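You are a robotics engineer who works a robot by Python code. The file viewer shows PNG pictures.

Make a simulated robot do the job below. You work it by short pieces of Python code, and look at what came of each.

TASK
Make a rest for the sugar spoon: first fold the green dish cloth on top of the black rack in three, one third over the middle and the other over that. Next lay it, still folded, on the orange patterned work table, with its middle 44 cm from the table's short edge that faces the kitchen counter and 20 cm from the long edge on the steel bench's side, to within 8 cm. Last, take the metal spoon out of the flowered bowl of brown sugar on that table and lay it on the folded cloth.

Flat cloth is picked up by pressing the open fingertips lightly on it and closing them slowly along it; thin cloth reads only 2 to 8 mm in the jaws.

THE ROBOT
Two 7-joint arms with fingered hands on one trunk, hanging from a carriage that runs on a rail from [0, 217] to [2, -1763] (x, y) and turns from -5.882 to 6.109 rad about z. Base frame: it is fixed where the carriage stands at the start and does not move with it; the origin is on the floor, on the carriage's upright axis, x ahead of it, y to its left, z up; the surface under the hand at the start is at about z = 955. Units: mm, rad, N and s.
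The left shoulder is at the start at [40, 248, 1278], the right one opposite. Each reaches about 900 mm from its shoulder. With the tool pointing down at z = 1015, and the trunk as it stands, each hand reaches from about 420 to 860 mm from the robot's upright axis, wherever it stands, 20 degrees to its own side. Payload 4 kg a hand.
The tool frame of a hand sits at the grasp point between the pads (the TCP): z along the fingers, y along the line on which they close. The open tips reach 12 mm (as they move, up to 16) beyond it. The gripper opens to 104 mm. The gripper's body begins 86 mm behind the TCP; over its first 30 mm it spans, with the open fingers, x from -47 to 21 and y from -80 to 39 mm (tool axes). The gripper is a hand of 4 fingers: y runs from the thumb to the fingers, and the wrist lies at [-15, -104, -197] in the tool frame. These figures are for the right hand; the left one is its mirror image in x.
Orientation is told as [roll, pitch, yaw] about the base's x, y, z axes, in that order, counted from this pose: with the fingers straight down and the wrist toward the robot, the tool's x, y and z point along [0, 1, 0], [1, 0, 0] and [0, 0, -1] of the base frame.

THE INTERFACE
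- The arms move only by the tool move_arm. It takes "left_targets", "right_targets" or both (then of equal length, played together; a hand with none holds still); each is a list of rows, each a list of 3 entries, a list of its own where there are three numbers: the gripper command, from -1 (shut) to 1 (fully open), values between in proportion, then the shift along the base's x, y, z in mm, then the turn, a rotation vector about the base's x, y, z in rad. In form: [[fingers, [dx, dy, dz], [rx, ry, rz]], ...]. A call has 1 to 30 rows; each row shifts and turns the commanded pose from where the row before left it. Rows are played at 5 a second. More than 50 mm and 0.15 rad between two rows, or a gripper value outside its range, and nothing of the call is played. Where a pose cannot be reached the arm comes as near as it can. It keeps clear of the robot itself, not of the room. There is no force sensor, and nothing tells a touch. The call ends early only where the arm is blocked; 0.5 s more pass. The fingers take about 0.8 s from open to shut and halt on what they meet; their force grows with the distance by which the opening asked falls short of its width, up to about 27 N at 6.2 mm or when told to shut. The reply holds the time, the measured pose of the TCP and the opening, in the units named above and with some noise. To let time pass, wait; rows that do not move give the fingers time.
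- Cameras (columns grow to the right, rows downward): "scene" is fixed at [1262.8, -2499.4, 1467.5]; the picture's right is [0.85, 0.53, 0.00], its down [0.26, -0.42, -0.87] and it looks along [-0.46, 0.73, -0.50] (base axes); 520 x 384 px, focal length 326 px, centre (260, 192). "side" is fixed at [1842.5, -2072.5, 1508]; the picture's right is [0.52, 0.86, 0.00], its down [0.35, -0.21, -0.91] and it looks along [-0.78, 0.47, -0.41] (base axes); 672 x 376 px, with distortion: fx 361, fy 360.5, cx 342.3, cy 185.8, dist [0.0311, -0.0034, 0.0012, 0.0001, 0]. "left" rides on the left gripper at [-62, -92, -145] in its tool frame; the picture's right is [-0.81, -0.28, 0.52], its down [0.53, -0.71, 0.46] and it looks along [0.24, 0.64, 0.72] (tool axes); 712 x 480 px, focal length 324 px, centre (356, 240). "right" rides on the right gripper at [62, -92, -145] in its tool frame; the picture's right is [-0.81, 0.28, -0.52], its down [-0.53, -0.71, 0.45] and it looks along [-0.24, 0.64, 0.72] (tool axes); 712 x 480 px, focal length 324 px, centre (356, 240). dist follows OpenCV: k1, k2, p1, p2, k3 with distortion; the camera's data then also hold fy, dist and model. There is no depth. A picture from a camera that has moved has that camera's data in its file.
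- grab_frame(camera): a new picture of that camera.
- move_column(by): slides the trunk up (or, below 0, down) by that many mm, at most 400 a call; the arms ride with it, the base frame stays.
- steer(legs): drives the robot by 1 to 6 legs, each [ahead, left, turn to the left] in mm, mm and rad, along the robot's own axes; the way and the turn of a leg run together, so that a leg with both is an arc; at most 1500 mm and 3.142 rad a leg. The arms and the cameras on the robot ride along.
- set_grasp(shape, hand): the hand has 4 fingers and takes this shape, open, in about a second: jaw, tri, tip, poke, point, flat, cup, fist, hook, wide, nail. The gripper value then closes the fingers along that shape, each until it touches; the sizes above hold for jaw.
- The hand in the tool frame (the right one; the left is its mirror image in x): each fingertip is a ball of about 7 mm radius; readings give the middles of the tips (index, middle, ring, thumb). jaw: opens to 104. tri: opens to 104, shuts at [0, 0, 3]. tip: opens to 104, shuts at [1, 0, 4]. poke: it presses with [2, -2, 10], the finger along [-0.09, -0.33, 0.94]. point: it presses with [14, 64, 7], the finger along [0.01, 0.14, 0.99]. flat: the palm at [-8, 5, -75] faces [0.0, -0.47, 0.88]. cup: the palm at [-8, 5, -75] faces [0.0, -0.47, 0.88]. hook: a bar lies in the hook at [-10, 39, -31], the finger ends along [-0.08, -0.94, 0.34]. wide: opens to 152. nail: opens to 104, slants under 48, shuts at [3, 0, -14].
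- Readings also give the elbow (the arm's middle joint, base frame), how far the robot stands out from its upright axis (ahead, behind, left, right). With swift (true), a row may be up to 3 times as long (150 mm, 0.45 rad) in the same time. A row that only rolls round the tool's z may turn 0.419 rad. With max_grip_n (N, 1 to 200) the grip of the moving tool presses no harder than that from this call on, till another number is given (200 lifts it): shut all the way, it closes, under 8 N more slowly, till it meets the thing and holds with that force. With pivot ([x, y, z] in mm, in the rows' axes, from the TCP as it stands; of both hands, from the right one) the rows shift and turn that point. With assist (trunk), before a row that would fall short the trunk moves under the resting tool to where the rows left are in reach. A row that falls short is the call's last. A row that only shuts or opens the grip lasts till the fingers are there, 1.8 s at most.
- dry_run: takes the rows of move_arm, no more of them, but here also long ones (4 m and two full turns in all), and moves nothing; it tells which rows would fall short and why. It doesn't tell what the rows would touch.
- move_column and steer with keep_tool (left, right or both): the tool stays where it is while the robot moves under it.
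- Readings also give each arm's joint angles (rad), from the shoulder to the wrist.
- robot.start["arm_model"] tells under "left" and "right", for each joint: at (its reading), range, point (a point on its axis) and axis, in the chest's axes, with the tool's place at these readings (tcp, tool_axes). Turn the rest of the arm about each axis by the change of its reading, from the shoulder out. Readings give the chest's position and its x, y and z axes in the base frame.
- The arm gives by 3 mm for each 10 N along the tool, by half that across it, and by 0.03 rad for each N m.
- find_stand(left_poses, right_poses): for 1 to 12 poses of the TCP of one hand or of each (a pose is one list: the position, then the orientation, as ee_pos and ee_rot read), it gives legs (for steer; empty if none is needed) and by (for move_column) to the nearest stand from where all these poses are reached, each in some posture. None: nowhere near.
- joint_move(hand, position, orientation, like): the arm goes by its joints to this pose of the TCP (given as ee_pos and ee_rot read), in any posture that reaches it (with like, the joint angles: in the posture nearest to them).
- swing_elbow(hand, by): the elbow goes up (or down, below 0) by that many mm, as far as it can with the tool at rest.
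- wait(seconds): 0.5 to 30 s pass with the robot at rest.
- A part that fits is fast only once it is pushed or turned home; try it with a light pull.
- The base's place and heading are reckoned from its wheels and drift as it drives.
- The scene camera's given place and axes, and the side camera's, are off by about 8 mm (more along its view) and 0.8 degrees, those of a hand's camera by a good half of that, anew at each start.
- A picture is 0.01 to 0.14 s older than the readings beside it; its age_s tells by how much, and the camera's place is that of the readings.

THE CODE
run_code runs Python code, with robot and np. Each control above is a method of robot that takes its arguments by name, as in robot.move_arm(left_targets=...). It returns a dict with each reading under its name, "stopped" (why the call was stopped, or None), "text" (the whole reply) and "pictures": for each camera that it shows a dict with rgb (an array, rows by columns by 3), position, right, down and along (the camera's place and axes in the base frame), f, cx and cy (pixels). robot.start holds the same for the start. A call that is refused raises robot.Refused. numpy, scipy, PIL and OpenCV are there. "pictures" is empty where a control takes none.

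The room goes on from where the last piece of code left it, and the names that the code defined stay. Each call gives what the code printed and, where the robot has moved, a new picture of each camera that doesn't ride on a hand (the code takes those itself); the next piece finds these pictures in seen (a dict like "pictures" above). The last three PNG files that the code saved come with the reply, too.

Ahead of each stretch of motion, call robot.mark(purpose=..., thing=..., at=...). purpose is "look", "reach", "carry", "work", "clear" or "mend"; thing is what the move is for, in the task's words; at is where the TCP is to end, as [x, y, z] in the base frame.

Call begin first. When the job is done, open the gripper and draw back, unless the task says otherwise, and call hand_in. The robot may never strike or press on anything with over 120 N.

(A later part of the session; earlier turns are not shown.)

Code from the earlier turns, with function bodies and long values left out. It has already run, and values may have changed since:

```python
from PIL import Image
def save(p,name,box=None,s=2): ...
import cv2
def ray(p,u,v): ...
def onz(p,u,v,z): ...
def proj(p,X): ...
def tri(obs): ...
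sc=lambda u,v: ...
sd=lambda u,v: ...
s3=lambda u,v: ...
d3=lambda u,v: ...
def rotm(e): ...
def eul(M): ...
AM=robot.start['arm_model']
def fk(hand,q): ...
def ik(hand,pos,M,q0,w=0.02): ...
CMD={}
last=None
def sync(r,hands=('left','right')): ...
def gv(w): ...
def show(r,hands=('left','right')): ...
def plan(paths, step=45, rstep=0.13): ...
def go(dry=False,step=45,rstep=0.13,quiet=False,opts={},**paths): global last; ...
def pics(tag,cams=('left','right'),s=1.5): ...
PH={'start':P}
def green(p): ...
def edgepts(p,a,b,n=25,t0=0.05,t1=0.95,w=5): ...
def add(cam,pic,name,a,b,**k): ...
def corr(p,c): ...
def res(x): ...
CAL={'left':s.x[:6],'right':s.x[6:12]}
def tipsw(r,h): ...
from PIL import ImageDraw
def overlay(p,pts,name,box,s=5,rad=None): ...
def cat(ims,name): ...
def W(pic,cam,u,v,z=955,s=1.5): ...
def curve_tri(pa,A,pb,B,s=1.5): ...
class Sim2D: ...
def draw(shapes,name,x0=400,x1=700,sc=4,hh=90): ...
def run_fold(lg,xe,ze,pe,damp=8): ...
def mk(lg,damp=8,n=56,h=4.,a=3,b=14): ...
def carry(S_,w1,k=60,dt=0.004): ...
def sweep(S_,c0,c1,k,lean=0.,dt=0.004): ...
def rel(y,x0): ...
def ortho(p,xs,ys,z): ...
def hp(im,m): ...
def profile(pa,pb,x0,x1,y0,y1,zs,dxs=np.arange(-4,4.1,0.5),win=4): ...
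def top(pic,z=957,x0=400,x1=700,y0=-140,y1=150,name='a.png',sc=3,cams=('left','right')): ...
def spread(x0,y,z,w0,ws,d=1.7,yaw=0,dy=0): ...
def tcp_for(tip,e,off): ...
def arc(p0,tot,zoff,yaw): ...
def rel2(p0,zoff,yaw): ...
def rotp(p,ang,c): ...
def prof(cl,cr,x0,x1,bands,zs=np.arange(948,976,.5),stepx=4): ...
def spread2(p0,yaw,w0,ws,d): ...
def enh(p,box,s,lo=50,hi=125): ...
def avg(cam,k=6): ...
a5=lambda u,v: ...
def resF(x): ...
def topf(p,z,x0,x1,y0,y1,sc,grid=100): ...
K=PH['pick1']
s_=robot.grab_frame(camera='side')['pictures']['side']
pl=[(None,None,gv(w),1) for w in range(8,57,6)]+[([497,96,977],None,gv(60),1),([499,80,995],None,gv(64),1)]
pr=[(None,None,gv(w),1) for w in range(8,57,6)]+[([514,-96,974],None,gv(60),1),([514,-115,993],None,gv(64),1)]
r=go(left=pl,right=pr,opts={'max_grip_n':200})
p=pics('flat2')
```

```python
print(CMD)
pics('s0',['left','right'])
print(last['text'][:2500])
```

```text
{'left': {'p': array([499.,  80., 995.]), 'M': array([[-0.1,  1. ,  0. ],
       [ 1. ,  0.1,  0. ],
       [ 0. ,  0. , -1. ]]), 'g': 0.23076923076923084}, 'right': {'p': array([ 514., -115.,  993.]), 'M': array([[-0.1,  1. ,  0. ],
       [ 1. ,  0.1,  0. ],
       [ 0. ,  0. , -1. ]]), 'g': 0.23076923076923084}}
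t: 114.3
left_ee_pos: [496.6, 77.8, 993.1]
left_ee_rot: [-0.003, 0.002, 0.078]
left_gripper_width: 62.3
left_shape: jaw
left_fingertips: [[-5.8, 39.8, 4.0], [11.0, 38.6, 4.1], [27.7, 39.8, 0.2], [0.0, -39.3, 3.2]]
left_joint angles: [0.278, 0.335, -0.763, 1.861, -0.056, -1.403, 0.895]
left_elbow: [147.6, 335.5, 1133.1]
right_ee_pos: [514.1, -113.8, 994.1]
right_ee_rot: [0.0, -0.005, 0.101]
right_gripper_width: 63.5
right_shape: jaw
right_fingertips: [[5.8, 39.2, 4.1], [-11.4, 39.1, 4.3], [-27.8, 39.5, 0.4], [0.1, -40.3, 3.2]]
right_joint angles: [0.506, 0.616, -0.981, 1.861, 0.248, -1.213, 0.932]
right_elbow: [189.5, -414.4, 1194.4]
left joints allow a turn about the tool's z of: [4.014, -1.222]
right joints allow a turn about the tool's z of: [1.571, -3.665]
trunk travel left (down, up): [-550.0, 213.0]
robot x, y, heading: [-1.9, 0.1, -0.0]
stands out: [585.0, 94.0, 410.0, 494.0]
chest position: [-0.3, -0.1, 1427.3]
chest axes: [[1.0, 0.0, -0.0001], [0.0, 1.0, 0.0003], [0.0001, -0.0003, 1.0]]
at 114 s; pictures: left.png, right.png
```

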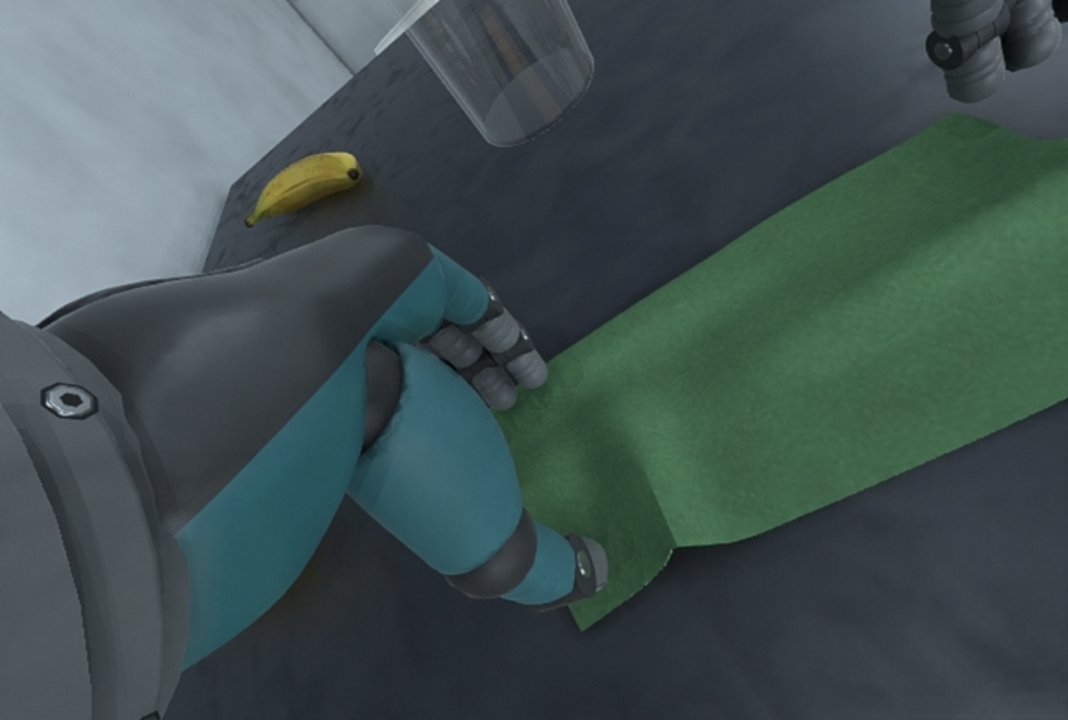

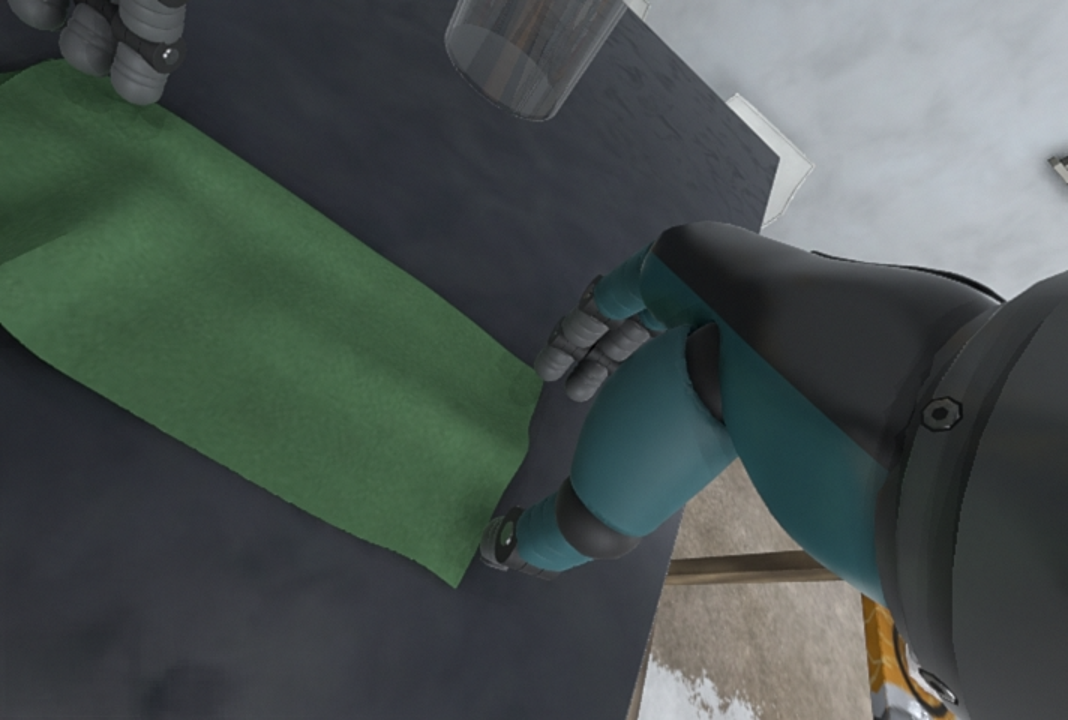

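```python
top(PH['s0'],z=960,x0=380,x1=660,y0=-260,y1=160,name='a.png',sc=2)
for c in ('scene','side'):
    p=robot.grab_frame(camera=c)['pictures'][c]; PH['s0'][c]=p; save(p,c+'.png',s=2)
```

```text
at 114 s; pictures: a.png, scene.png, side.png
```

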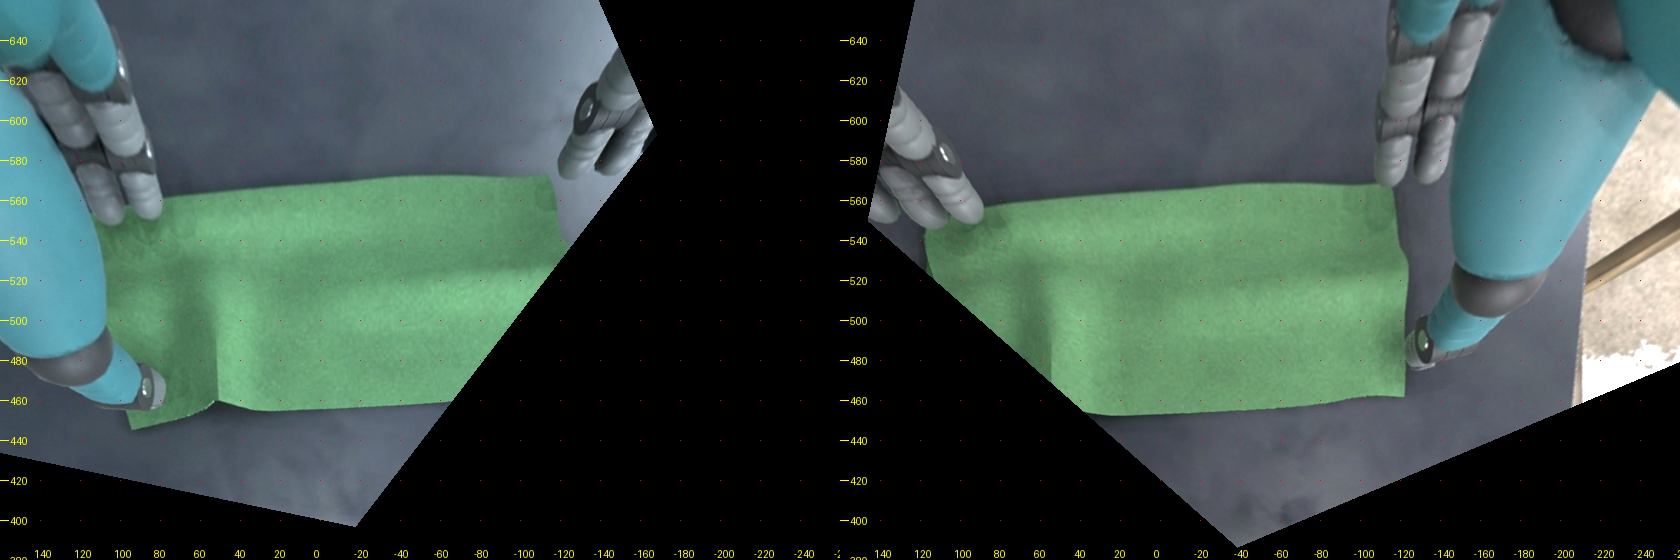

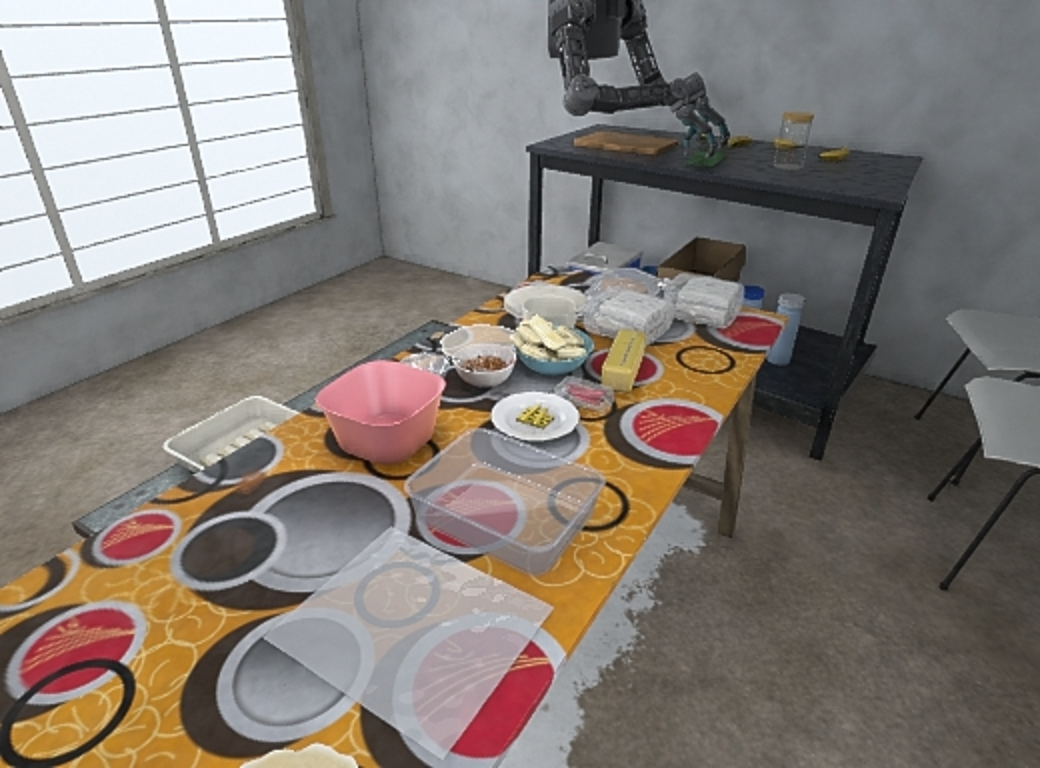

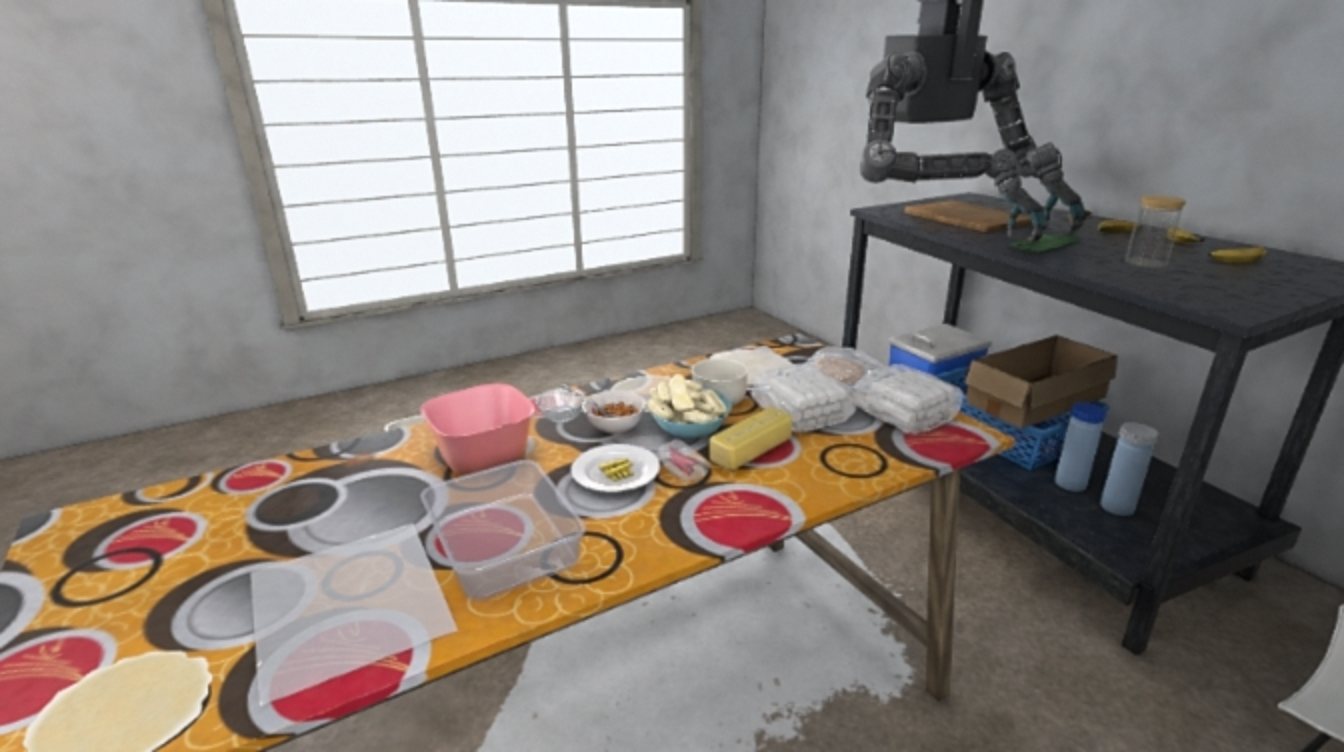

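```python
for yaw in (1.5,1.3,1.1):
  for pit in (-0.8,-1.0):
    try:
        r=robot.find_stand(right_poses=[[512,-290,960,0,pit,yaw],[515,-235,955,0,pit,yaw],[515,-290,1050,0,pit,yaw],[515,-300,1200,0,pit,yaw]],left_poses=[[515,0,970,0,0,0.08],[515,-120,970,0,0,0.08]])
        print(yaw,pit,r['text'])
    except Exception as e: print(yaw,pit,e)
for yaw in (1.5,1.3,1.1):
    go(dry=True,right=[([514,-200,1030],[0,-0.2,0.5],None),([512,-290,990],[0,-0.8,yaw],None),([512,-290,958],None,None),([515,-235,955],None,None),([515,-280,1050],None,None),([515,-300,1200],None,None)],step=150,rstep=0.4)
print([ (j['range']) for j in AM['right']['joints']] if 'joints' in AM['right'] else AM['right'])
```

```text
1.5 -0.8 legs: [[0.1, -73.9, 0.0]]
by: -200.0
1.5 -1.0 legs: [[0.2, -148.9, 0.0]]
by: -200.0
1.3 -0.8 legs: []
by: -300.0
1.3 -1.0 legs: []
by: -300.0
1.1 -0.8 legs: []
by: -300.0
1.1 -1.0 legs: []
by: -300.0
10 rows: every row is in reach
right fingertips at the last pose, as now bent (base frame): [[512.0, -270.0, 1227.0], [529.0, -271.0, 1227.0], [545.0, -275.0, 1230.0], [514.0, -326.0, 1171.0]]
10 rows: every row is in reach
right fingertips at the last pose, as now bent (base frame): [[518.0, -269.0, 1227.0], [534.0, -274.0, 1227.0], [550.0, -281.0, 1230.0], [509.0, -325.0, 1171.0]]
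10 rows: every row is in reach
right fingertips at the last pose, as now bent (base frame): [[524.0, -271.0, 1227.0], [539.0, -278.0, 1227.0], [553.0, -289.0, 1230.0], [504.0, -323.0, 1171.0]]
{'at': [1.14511, 0.52395, -0.61575, 1.97432, 0.77772, -2.0101, 0.81123], 'range': [[-1.15192, 2.96706], [-0.40143, 2.56563], [-2.56563, 2.56563], [0.03491, 2.51327], [-2.86234, 2.86234], [-2.00713, 2.00713], [-3.00197, 3.00197]], 'point': [[40.0, -176.5, 0.0], [40.0, -248.3, 0.0], [116.8, -297.0, -34.8], [314.3, -395.2, -96.8], [371.2, -329.5, -19.0], [429.1, -172.6, 151.8], [462.2, -172.6, 107.8]], 'axis': [[0.0, -1.0, 0.0], [-0.4129, 0.0, -0.9108], [0.7886, -0.5003, -0.3575], [-0.1335, -0.7068, 0.6947], [0.2425, 0.6564, 0.7144], [0.5791, -0.6887, 0.4362], [0.6014, -0.0004, -0.799]], 'slides': [False, False, False, False, False, False, False], 'tcp': [533.5, -157.7, -45.5], 'tool_axes': [[0.0004, 1.0, -0.0002], [1.0, -0.0004, -0.0006], [-0.0006, -0.0002, -1.0]]}
at 114 s; pictures: scene, side
```

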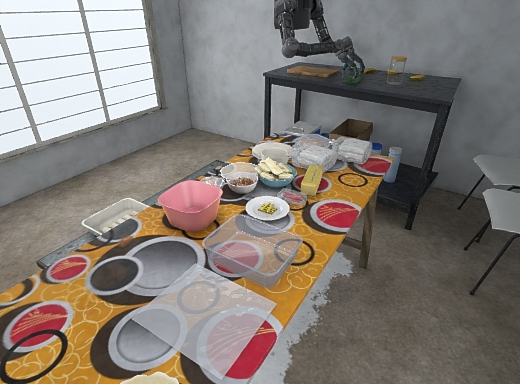

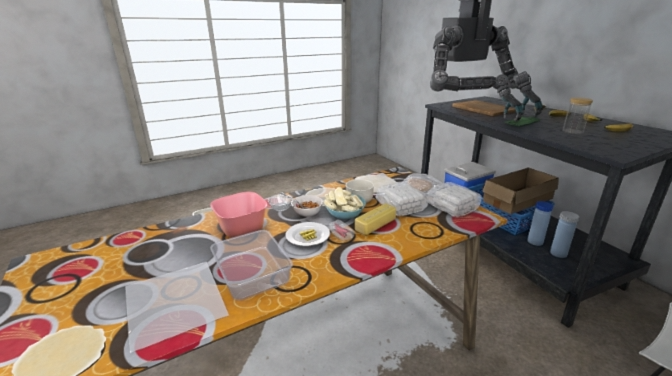

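```python
robot.mark(purpose='work',thing='green dish cloth',at=[517,112,972])
eL=[0,-0.06,0.08]; eR=[0,-0.004,0.1]
r=go(left=[([515,86,980],eL,None,2),([515,86,972.3],None,None,2),([515,86,972.3],None,None,1),([517,113,972.3],None,None,5)],
     right=[([520,-99,975],eR,None,2),([520,-99,966.5],None,None,2),(None,None,None,1),(None,None,None,5)])
pics('s1'); print(tipsw(r,'left'),tipsw(r,'right'))
top(PH['s1'],z=960,x0=380,x1=660,y0=-160,y1=160,name='a.png',sc=2)
```

```text
t 116.9 stopped None base [-1.9, 0.1, -0.0] chest [0.3, -0.1, 1428.1]
left [514.8, 112.3, 971.4] [0.002, -0.057, 0.079] w 62.9 cmd [517.  113.  972.3] elbow [140.1, 361.8, 1139.0] 
   tips [[-5.8, 39.8, 4.0], [11.0, 38.6, 4.1], [27.7, 39.8, 0.2], [0.0, -39.3, 3.2]] q [0.26, 0.408, -0.747, 1.817, -0.063, -1.265, 0.911]
right [520.8, -99.6, 967.7] [-0.002, -0.005, 0.1] w 63.9 cmd [520.  -99.  966.5] elbow [196.9, -400.8, 1185.2] 
   tips [[7.4, 39.2, 3.2], [-10.0, 39.3, 2.9], [-27.8, 39.5, 0.4], [0.1, -40.3, 3.2]] q [0.515, 0.56, -1.021, 1.772, 0.202, -1.169, 0.955]
[[555.1 109.7 969.7]
 [552.6 126.3 969.5]
 [552.2 143.1 973.5]
 [475.9 109.2 966. ]] [[ 559.1  -88.3  964.7]
 [ 560.9 -105.6  965. ]
 [ 562.9 -123.3  967.6]
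 [ 480.7 -103.5  964.3]]
at 117 s; pictures: scene, side, left.png, right.png, a.png
```

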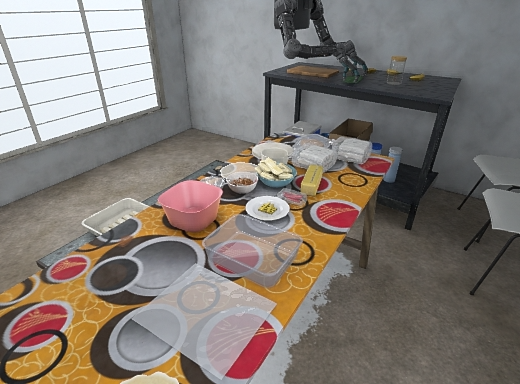

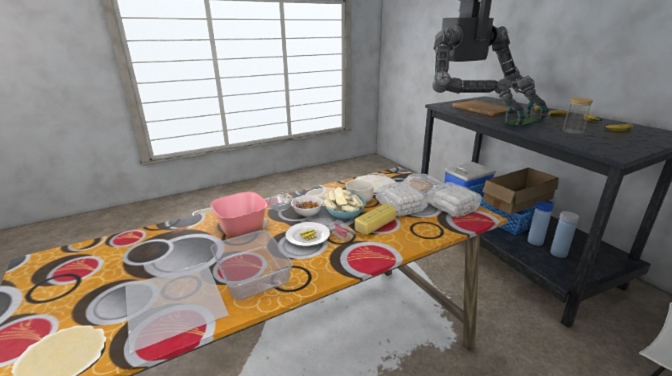

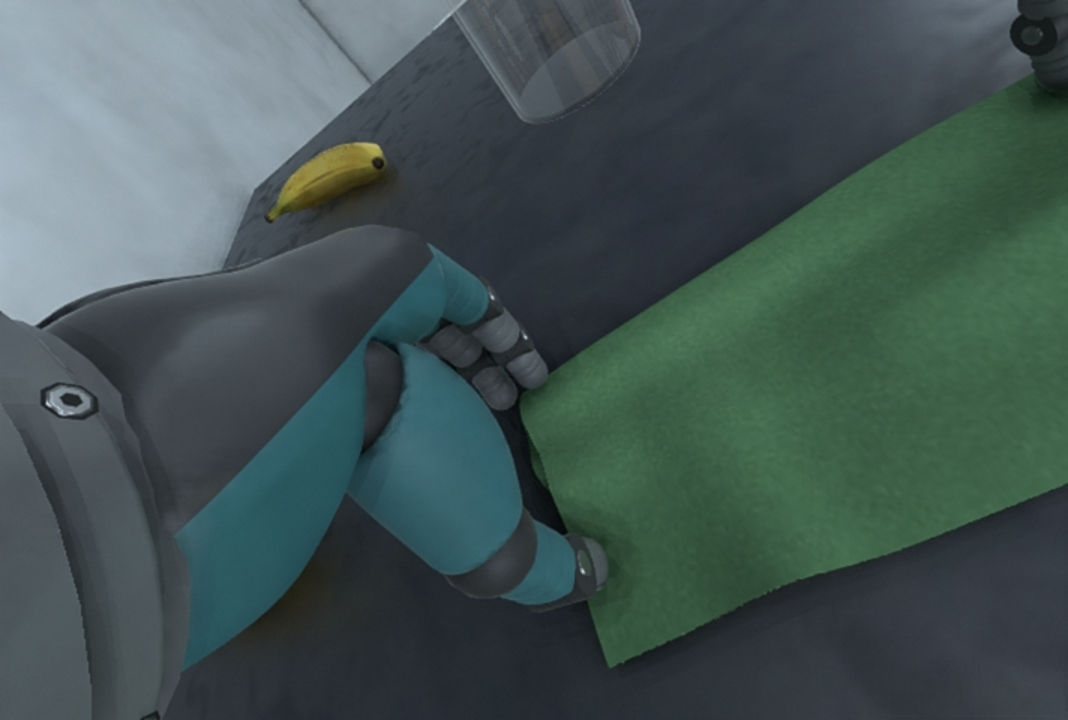

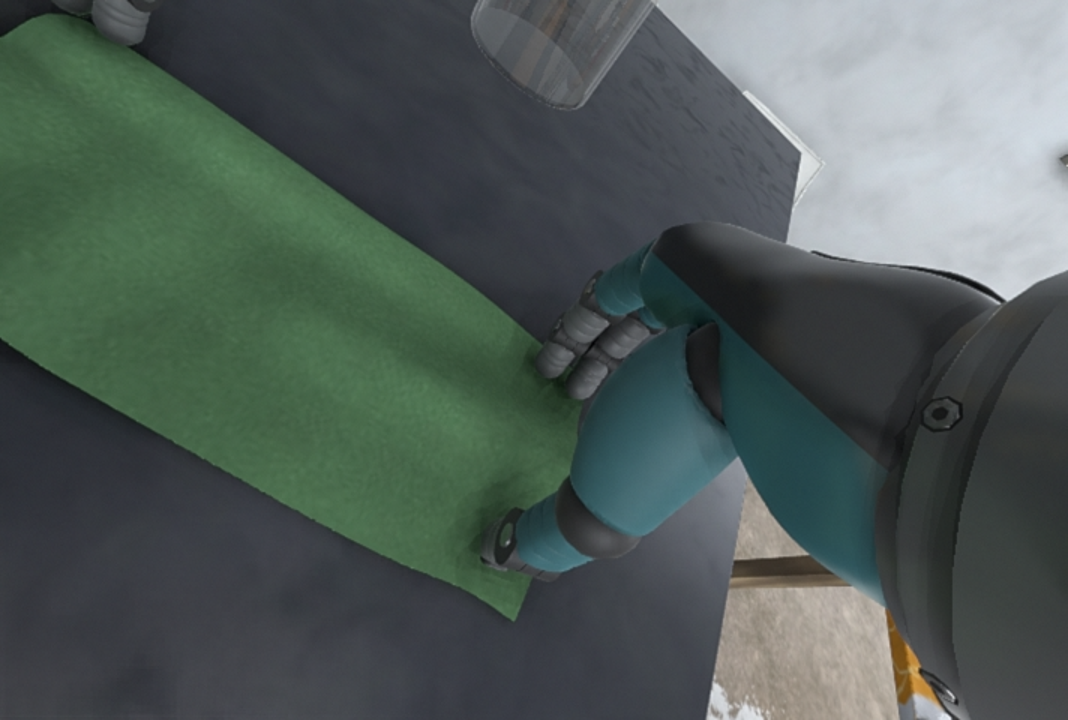

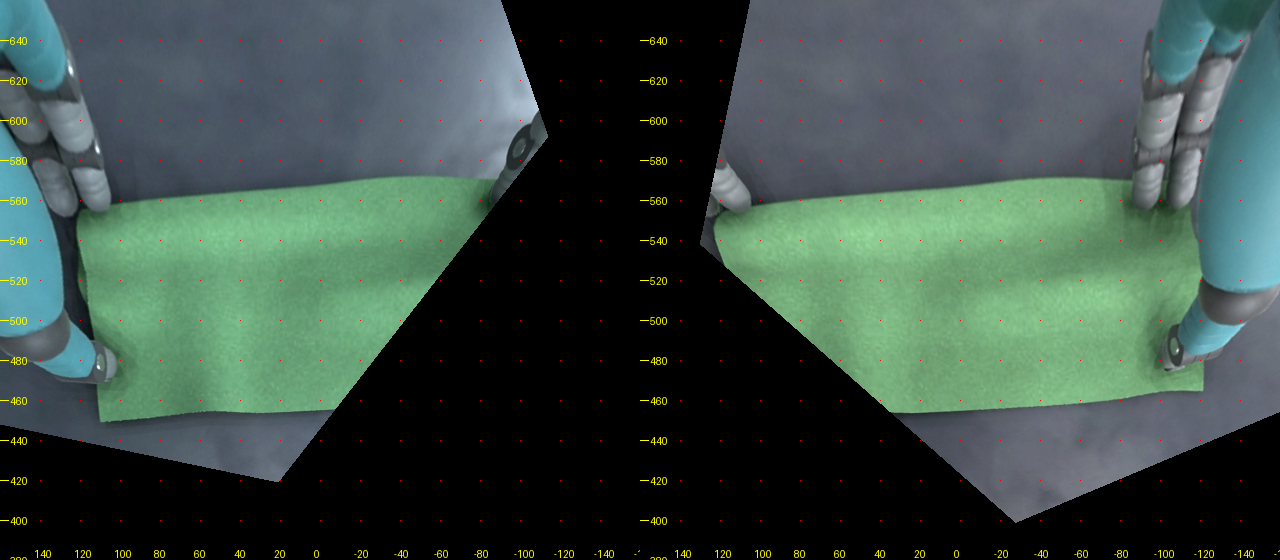

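```python
robot.mark(purpose='reach',thing='green dish cloth',at=[512,-325,965])
eG=[0,-0.8,1.45]
L=[([517,114,995],[0,-0.04,0.08],None,2),([515,75,1010],[0,-0.02,0.06],None),([514,25,1000],[0,-0.004,0.05],None),([513,12,985],None,None)]
R=[([520,-102,995],None,None,2),([517,-200,1030],[0,-0.25,0.5],None),([513,-300,1005],[0,-0.65,1.15],gv(56)),([512,-325,965],eG,gv(56))]
go(dry=True,left=L,right=R)
r=go(left=L,right=R)
pics('s2'); print(tipsw(r,'left'),tipsw(r,'right'))
top(PH['s2'],z=960,x0=380,x1=660,y0=-260,y1=160,name='a.png',sc=2,cams=('left',))
```

```text
15 rows: every row is in reach
left fingertips at the last pose, as now bent (base frame): [[551.0, 8.0, 980.0], [549.0, 25.0, 980.0], [549.0, 42.0, 984.0], [472.0, 10.0, 981.0]]
right fingertips at the last pose, as now bent (base frame): [[509.0, -295.0, 993.0], [526.0, -297.0, 993.0], [543.0, -302.0, 995.0], [509.0, -351.0, 936.0]]
t 121.2 stopped None base [-1.9, 0.1, -0.0] chest [-1.5, 0.3, 1427.4]
left [511.0, 11.7, 985.7] [-0.006, -0.002, 0.052] w 62.9 cmd [513.  12. 985.] elbow [176.0, 284.8, 1131.9] 
   tips [[-5.8, 39.8, 4.0], [11.0, 38.6, 4.1], [27.7, 39.8, 0.2], [0.0, -39.3, 3.2]] q [0.372, 0.185, -0.853, 1.689, -0.108, -1.391, 0.932]
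right [512.4, -323.7, 967.3] [0.007, -0.801, 1.444] w 55.5 cmd [ 512. -325.  965.] elbow [258.6, -418.2, 1256.9] 
   tips [[6.2, 35.5, 3.7], [-11.3, 35.3, 4.5], [-27.6, 35.4, 0.4], [0.6, -36.0, 3.1]] q [0.974, 0.627, -2.098, 0.396, 0.436, 1.67, 0.784]
[[551.1   8.  981.8]
 [549.   24.7 981.6]
 [549.3  41.4 985.4]
 [471.8   9.6 982.4]] [[ 509.7 -295.8  990.2]
 [ 527.1 -297.5  989.5]
 [ 542.9 -302.3  992.3]
 [ 508.9 -346.3  939.3]]
at 121 s; pictures: scene, side, left.png, right.png, a.png
```

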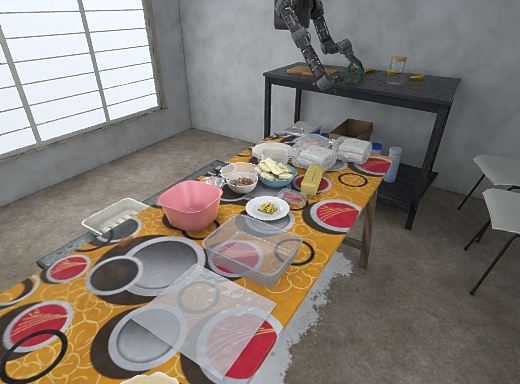

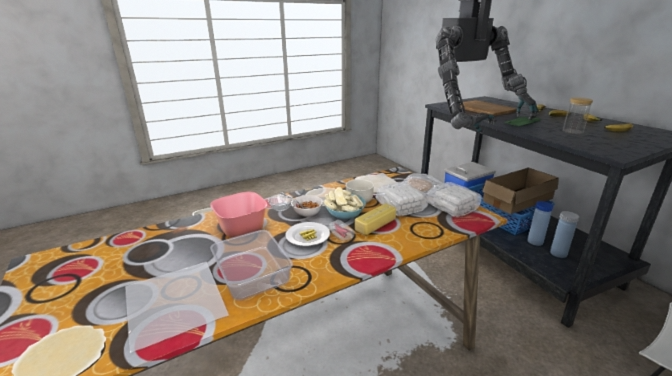

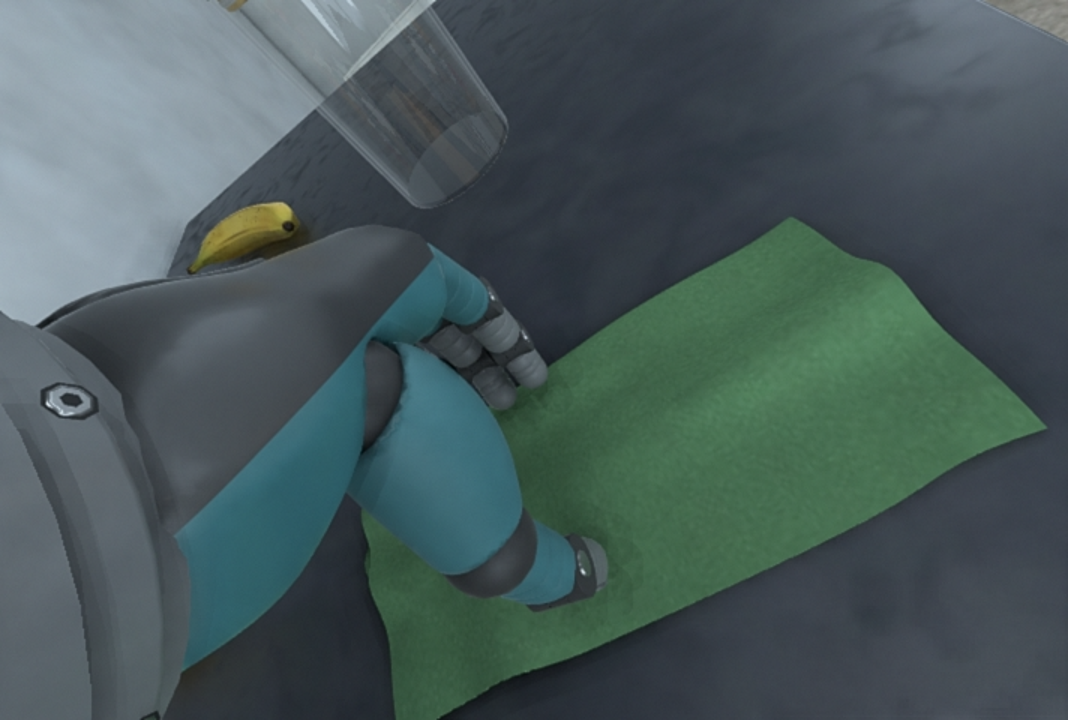

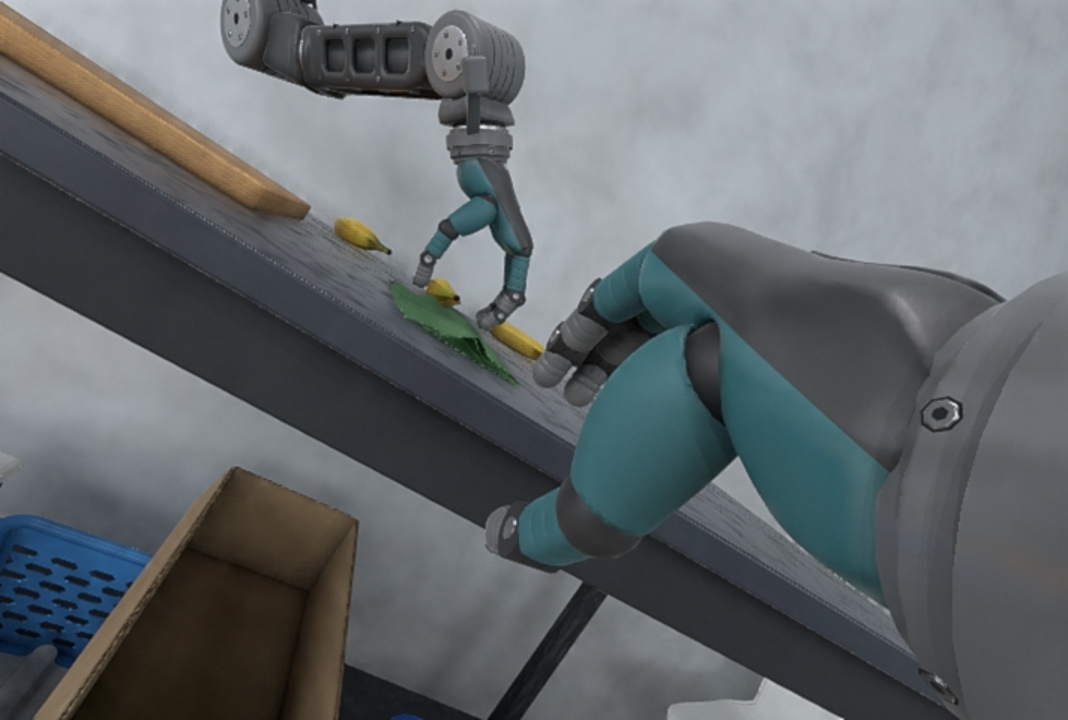

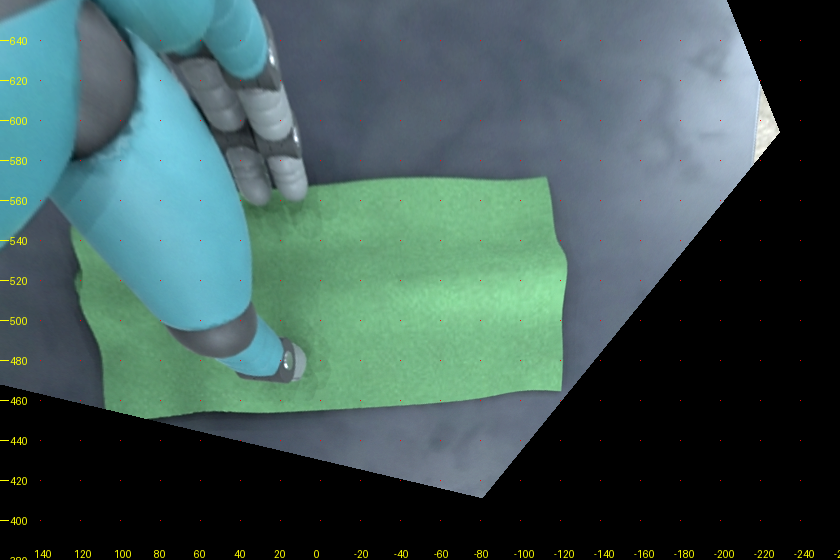

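```python
p=PH['s2']['right']
im=Image.fromarray(np.clip(p['rgb'].astype(float)*1.8,0,255).astype(np.uint8)).crop((240,160,380,280)).resize((980,840),Image.BICUBIC).rotate(33,Image.BICUBIC)
im.save('z.png')
# rack edge from right cam
for uv in [(0,75),(200,200),(400,332),(570,440),(720,530),(900,650)]:
    print(uv,W(PH['s2'],'right',*uv,z=955))
# frontal ortho on plane y=const
def front(p,y,x0,x1,z0,z1,sc,name,gain=1.8):
    xs=np.arange(x0,x1,1/sc);zs=np.arange(z1,z0,-1/sc);Zg,Xg=np.meshgrid(zs,xs,indexing='ij')
    X=np.stack([Xg,np.zeros_like(Xg)+y,Zg],-1).reshape(-1,3);uv=proj(p,X).astype(np.float32)-0.5
    im=cv2.remap(p['rgb'],uv[0].reshape(Xg.shape),uv[1].reshape(Xg.shape),cv2.INTER_CUBIC)
    im=Image.fromarray(np.clip(im.astype(float)*gain,0,255).astype(np.uint8));d=ImageDraw.Draw(im)
    for z in range(int(np.ceil(z0/10)*10),int(z1),10):
        d.text((2,(z1-z)*sc-5),str(z),fill='yellow')
        for x in range(int(np.ceil(x0/10)*10),int(x1),10): d.point(((x-x0)*sc,(z1-z)*sc),fill='red')
    for x in range(int(np.ceil(x0/20)*20),int(x1),20): d.text(((x-x0)*sc-8,im.height-12),str(x),fill='yellow')
    im.save(name)
front(corr(p,CAL['right']),-118,430,600,920,1020,6,'f.png')
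```

```text
(0, 75) [ 225.5 -138.2  955. ]
(200, 200) [ 331.8 -149.5  955. ]
(400, 332) [ 462.9 -190.8  955. ]
(570, 440) [ 586.7 -213.5  955. ]
(720, 530) [ 732.8 -216.6  955. ]
(900, 650) [ 890.  -270.7  955. ]
at 121 s; pictures: z.png, f.png
```

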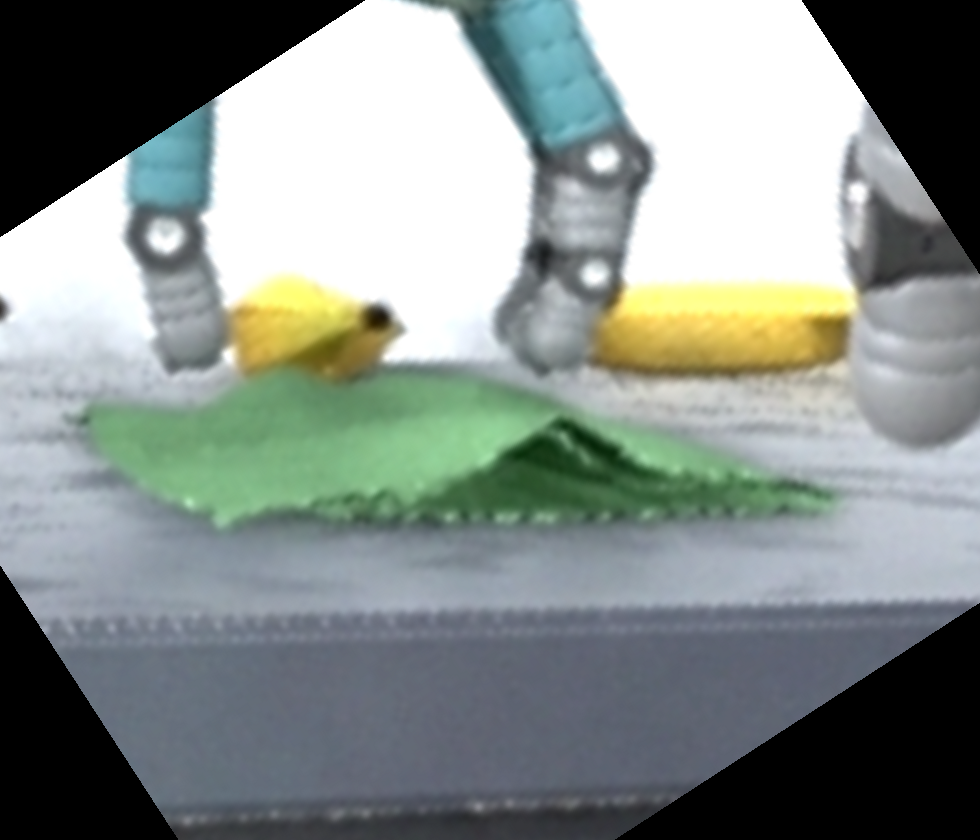

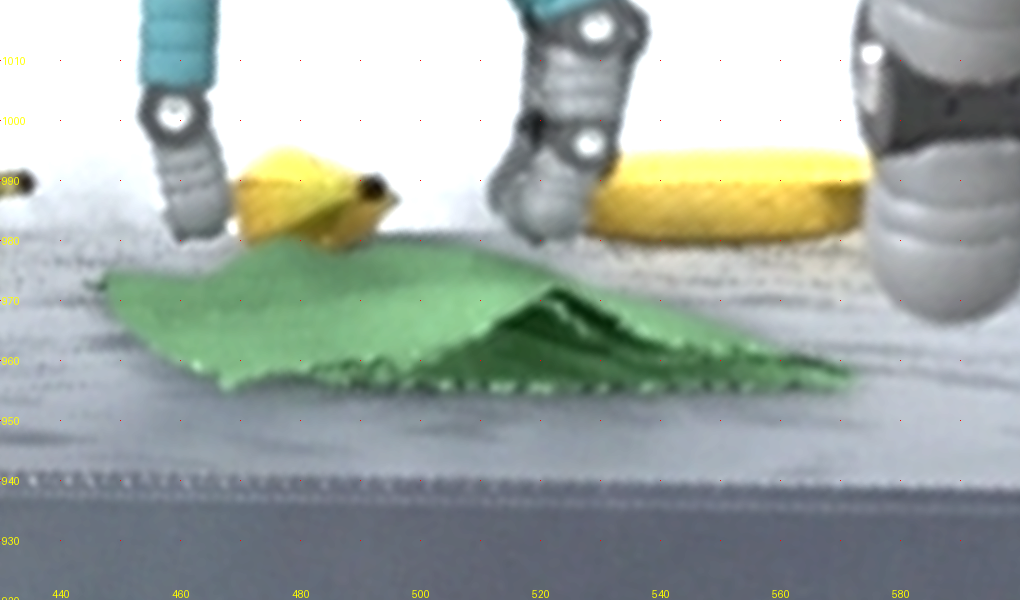

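```python
robot.mark(purpose='work',thing='green dish cloth',at=[510,-119,968])
r=go(left=[([513,12,973],None,None,1),([513,12,968.3],None,None,2),([513,8,968.3],None,None,1),([510,-112,968.3],[0,-0.004,0.0],None,7),([510,-119,968.3],None,None,1)])
pics('s3'); print(tipsw(r,'left'))
top(PH['s3'],z=957,x0=380,x1=660,y0=-320,y1=60,name='a.png',sc=2,cams=('left',))
front(corr(PH['s3']['right'],CAL['right']),-248,430,600,890,1000,6,'f.png')
```

```text
t 124.1 stopped None base [-1.9, 0.1, -0.0] chest [-0.1, -0.0, 1426.9]
left [509.5, -118.3, 969.6] [0.0, -0.012, 0.005] w 62.3 cmd [ 510.  -119.   968.3] elbow [223.5, 200.3, 1160.9] 
   tips [[-7.1, 38.6, 3.1], [11.0, 38.6, 4.1], [27.7, 39.8, 0.2], [0.0, -39.3, 3.2]] q [0.562, -0.063, -1.094, 1.337, -0.117, -1.354, 1.121]
[[ 548.2 -125.2  967. ]
 [ 548.1 -107.1  966. ]
 [ 549.2  -90.4  969.9]
 [ 470.2 -118.5  965.9]]
at 125 s; pictures: scene, side, right.png, a.png, f.png
```

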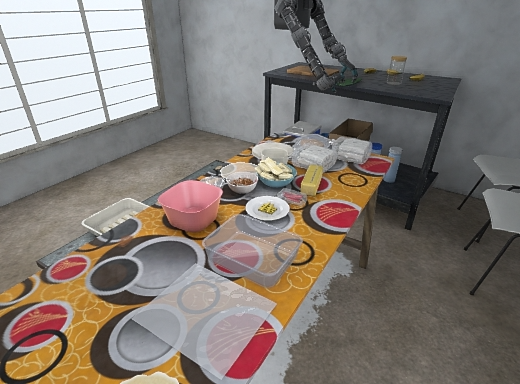

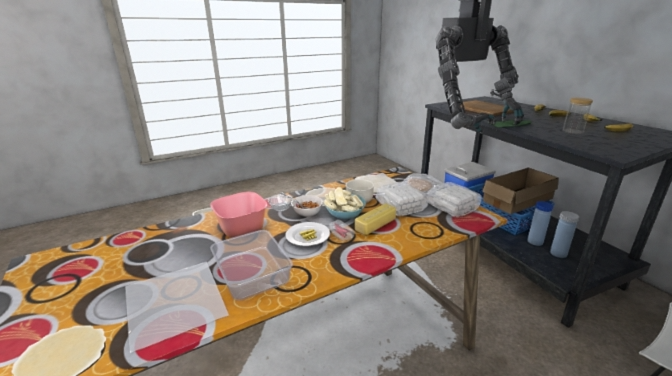

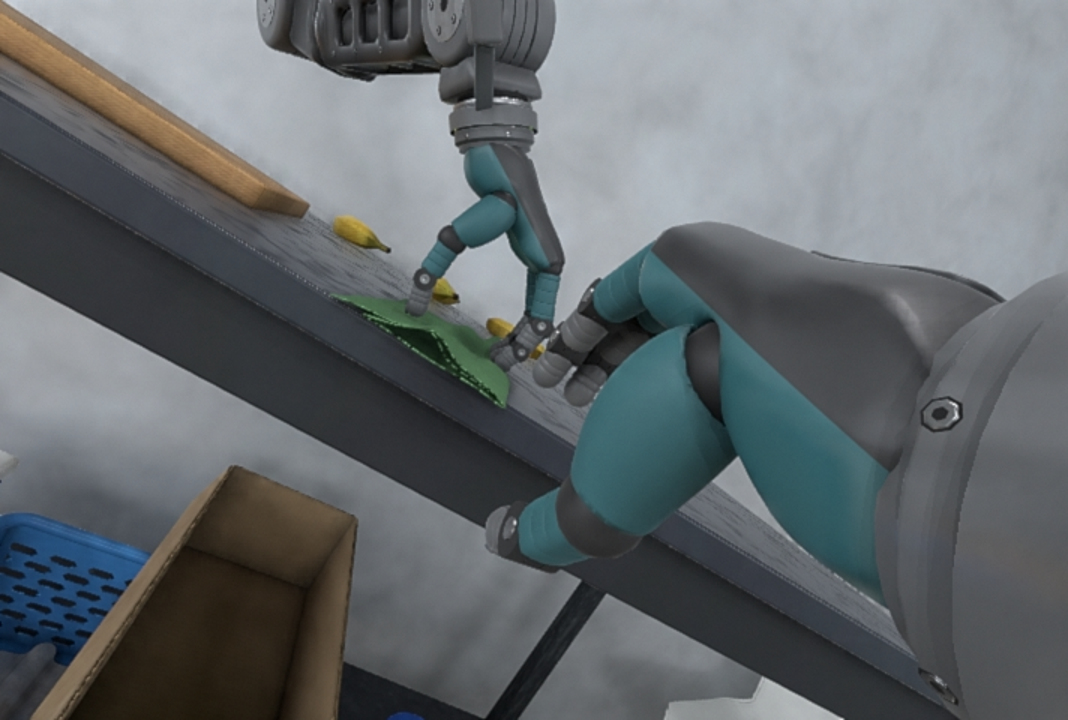

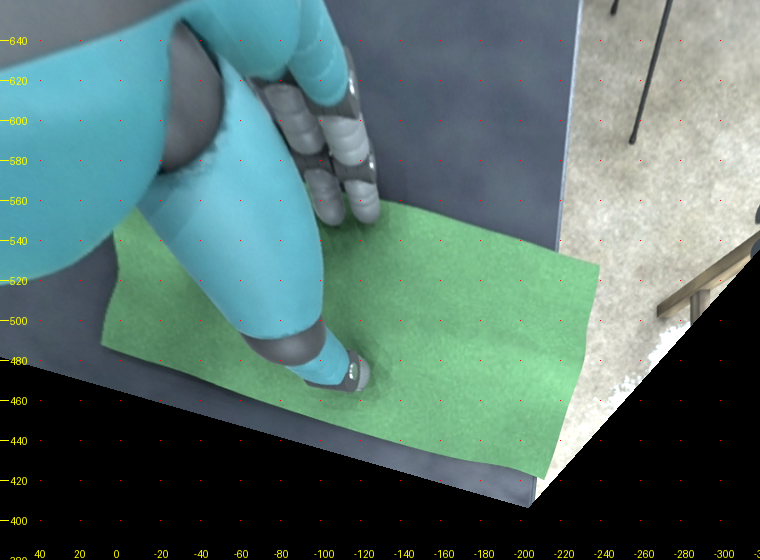

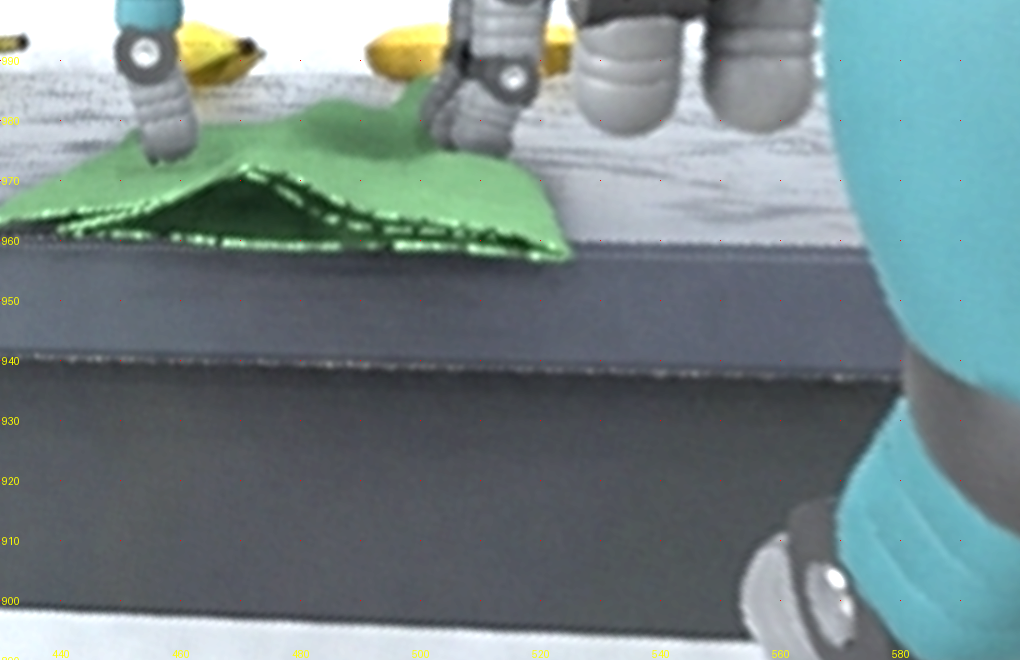

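```python
robot.mark(purpose='work',thing='green dish cloth',at=[508,-149,967.5])
r=go(left=[([510,-120,967.3],[0,-0.022,0.0],None,1),([508,-149,967.3],[0,-0.022,0.12],None,4)])
pics('s4'); print(tipsw(r,'left'))
top(PH['s4'],z=957,x0=380,x1=660,y0=-320,y1=60,name='a.png',sc=2,cams=('left',))
front(corr(PH['s4']['right'],CAL['right']),-255,410,600,890,1000,5,'f.png')
```

```text
t 126.0 stopped None base [-1.9, 0.1, -0.0] chest [0.1, -0.0, 1427.1]
left [508.4, -148.4, 969.1] [-0.001, -0.026, 0.12] w 66.2 cmd [ 508.  -149.   967.3] elbow [244.7, 171.6, 1186.5] 
   tips [[-7.1, 38.6, 3.1], [11.0, 38.6, 4.1], [27.7, 39.8, 0.2], [0.1, -40.0, 3.4]] q [0.677, -0.145, -1.241, 1.194, -0.061, -1.405, 1.353]
[[ 547.6 -150.8  967. ]
 [ 545.5 -132.9  966. ]
 [ 544.6 -116.1  969.9]
 [ 468.8 -153.1  964.7]]
at 127 s; pictures: scene, side, right.png, a.png, f.png
```

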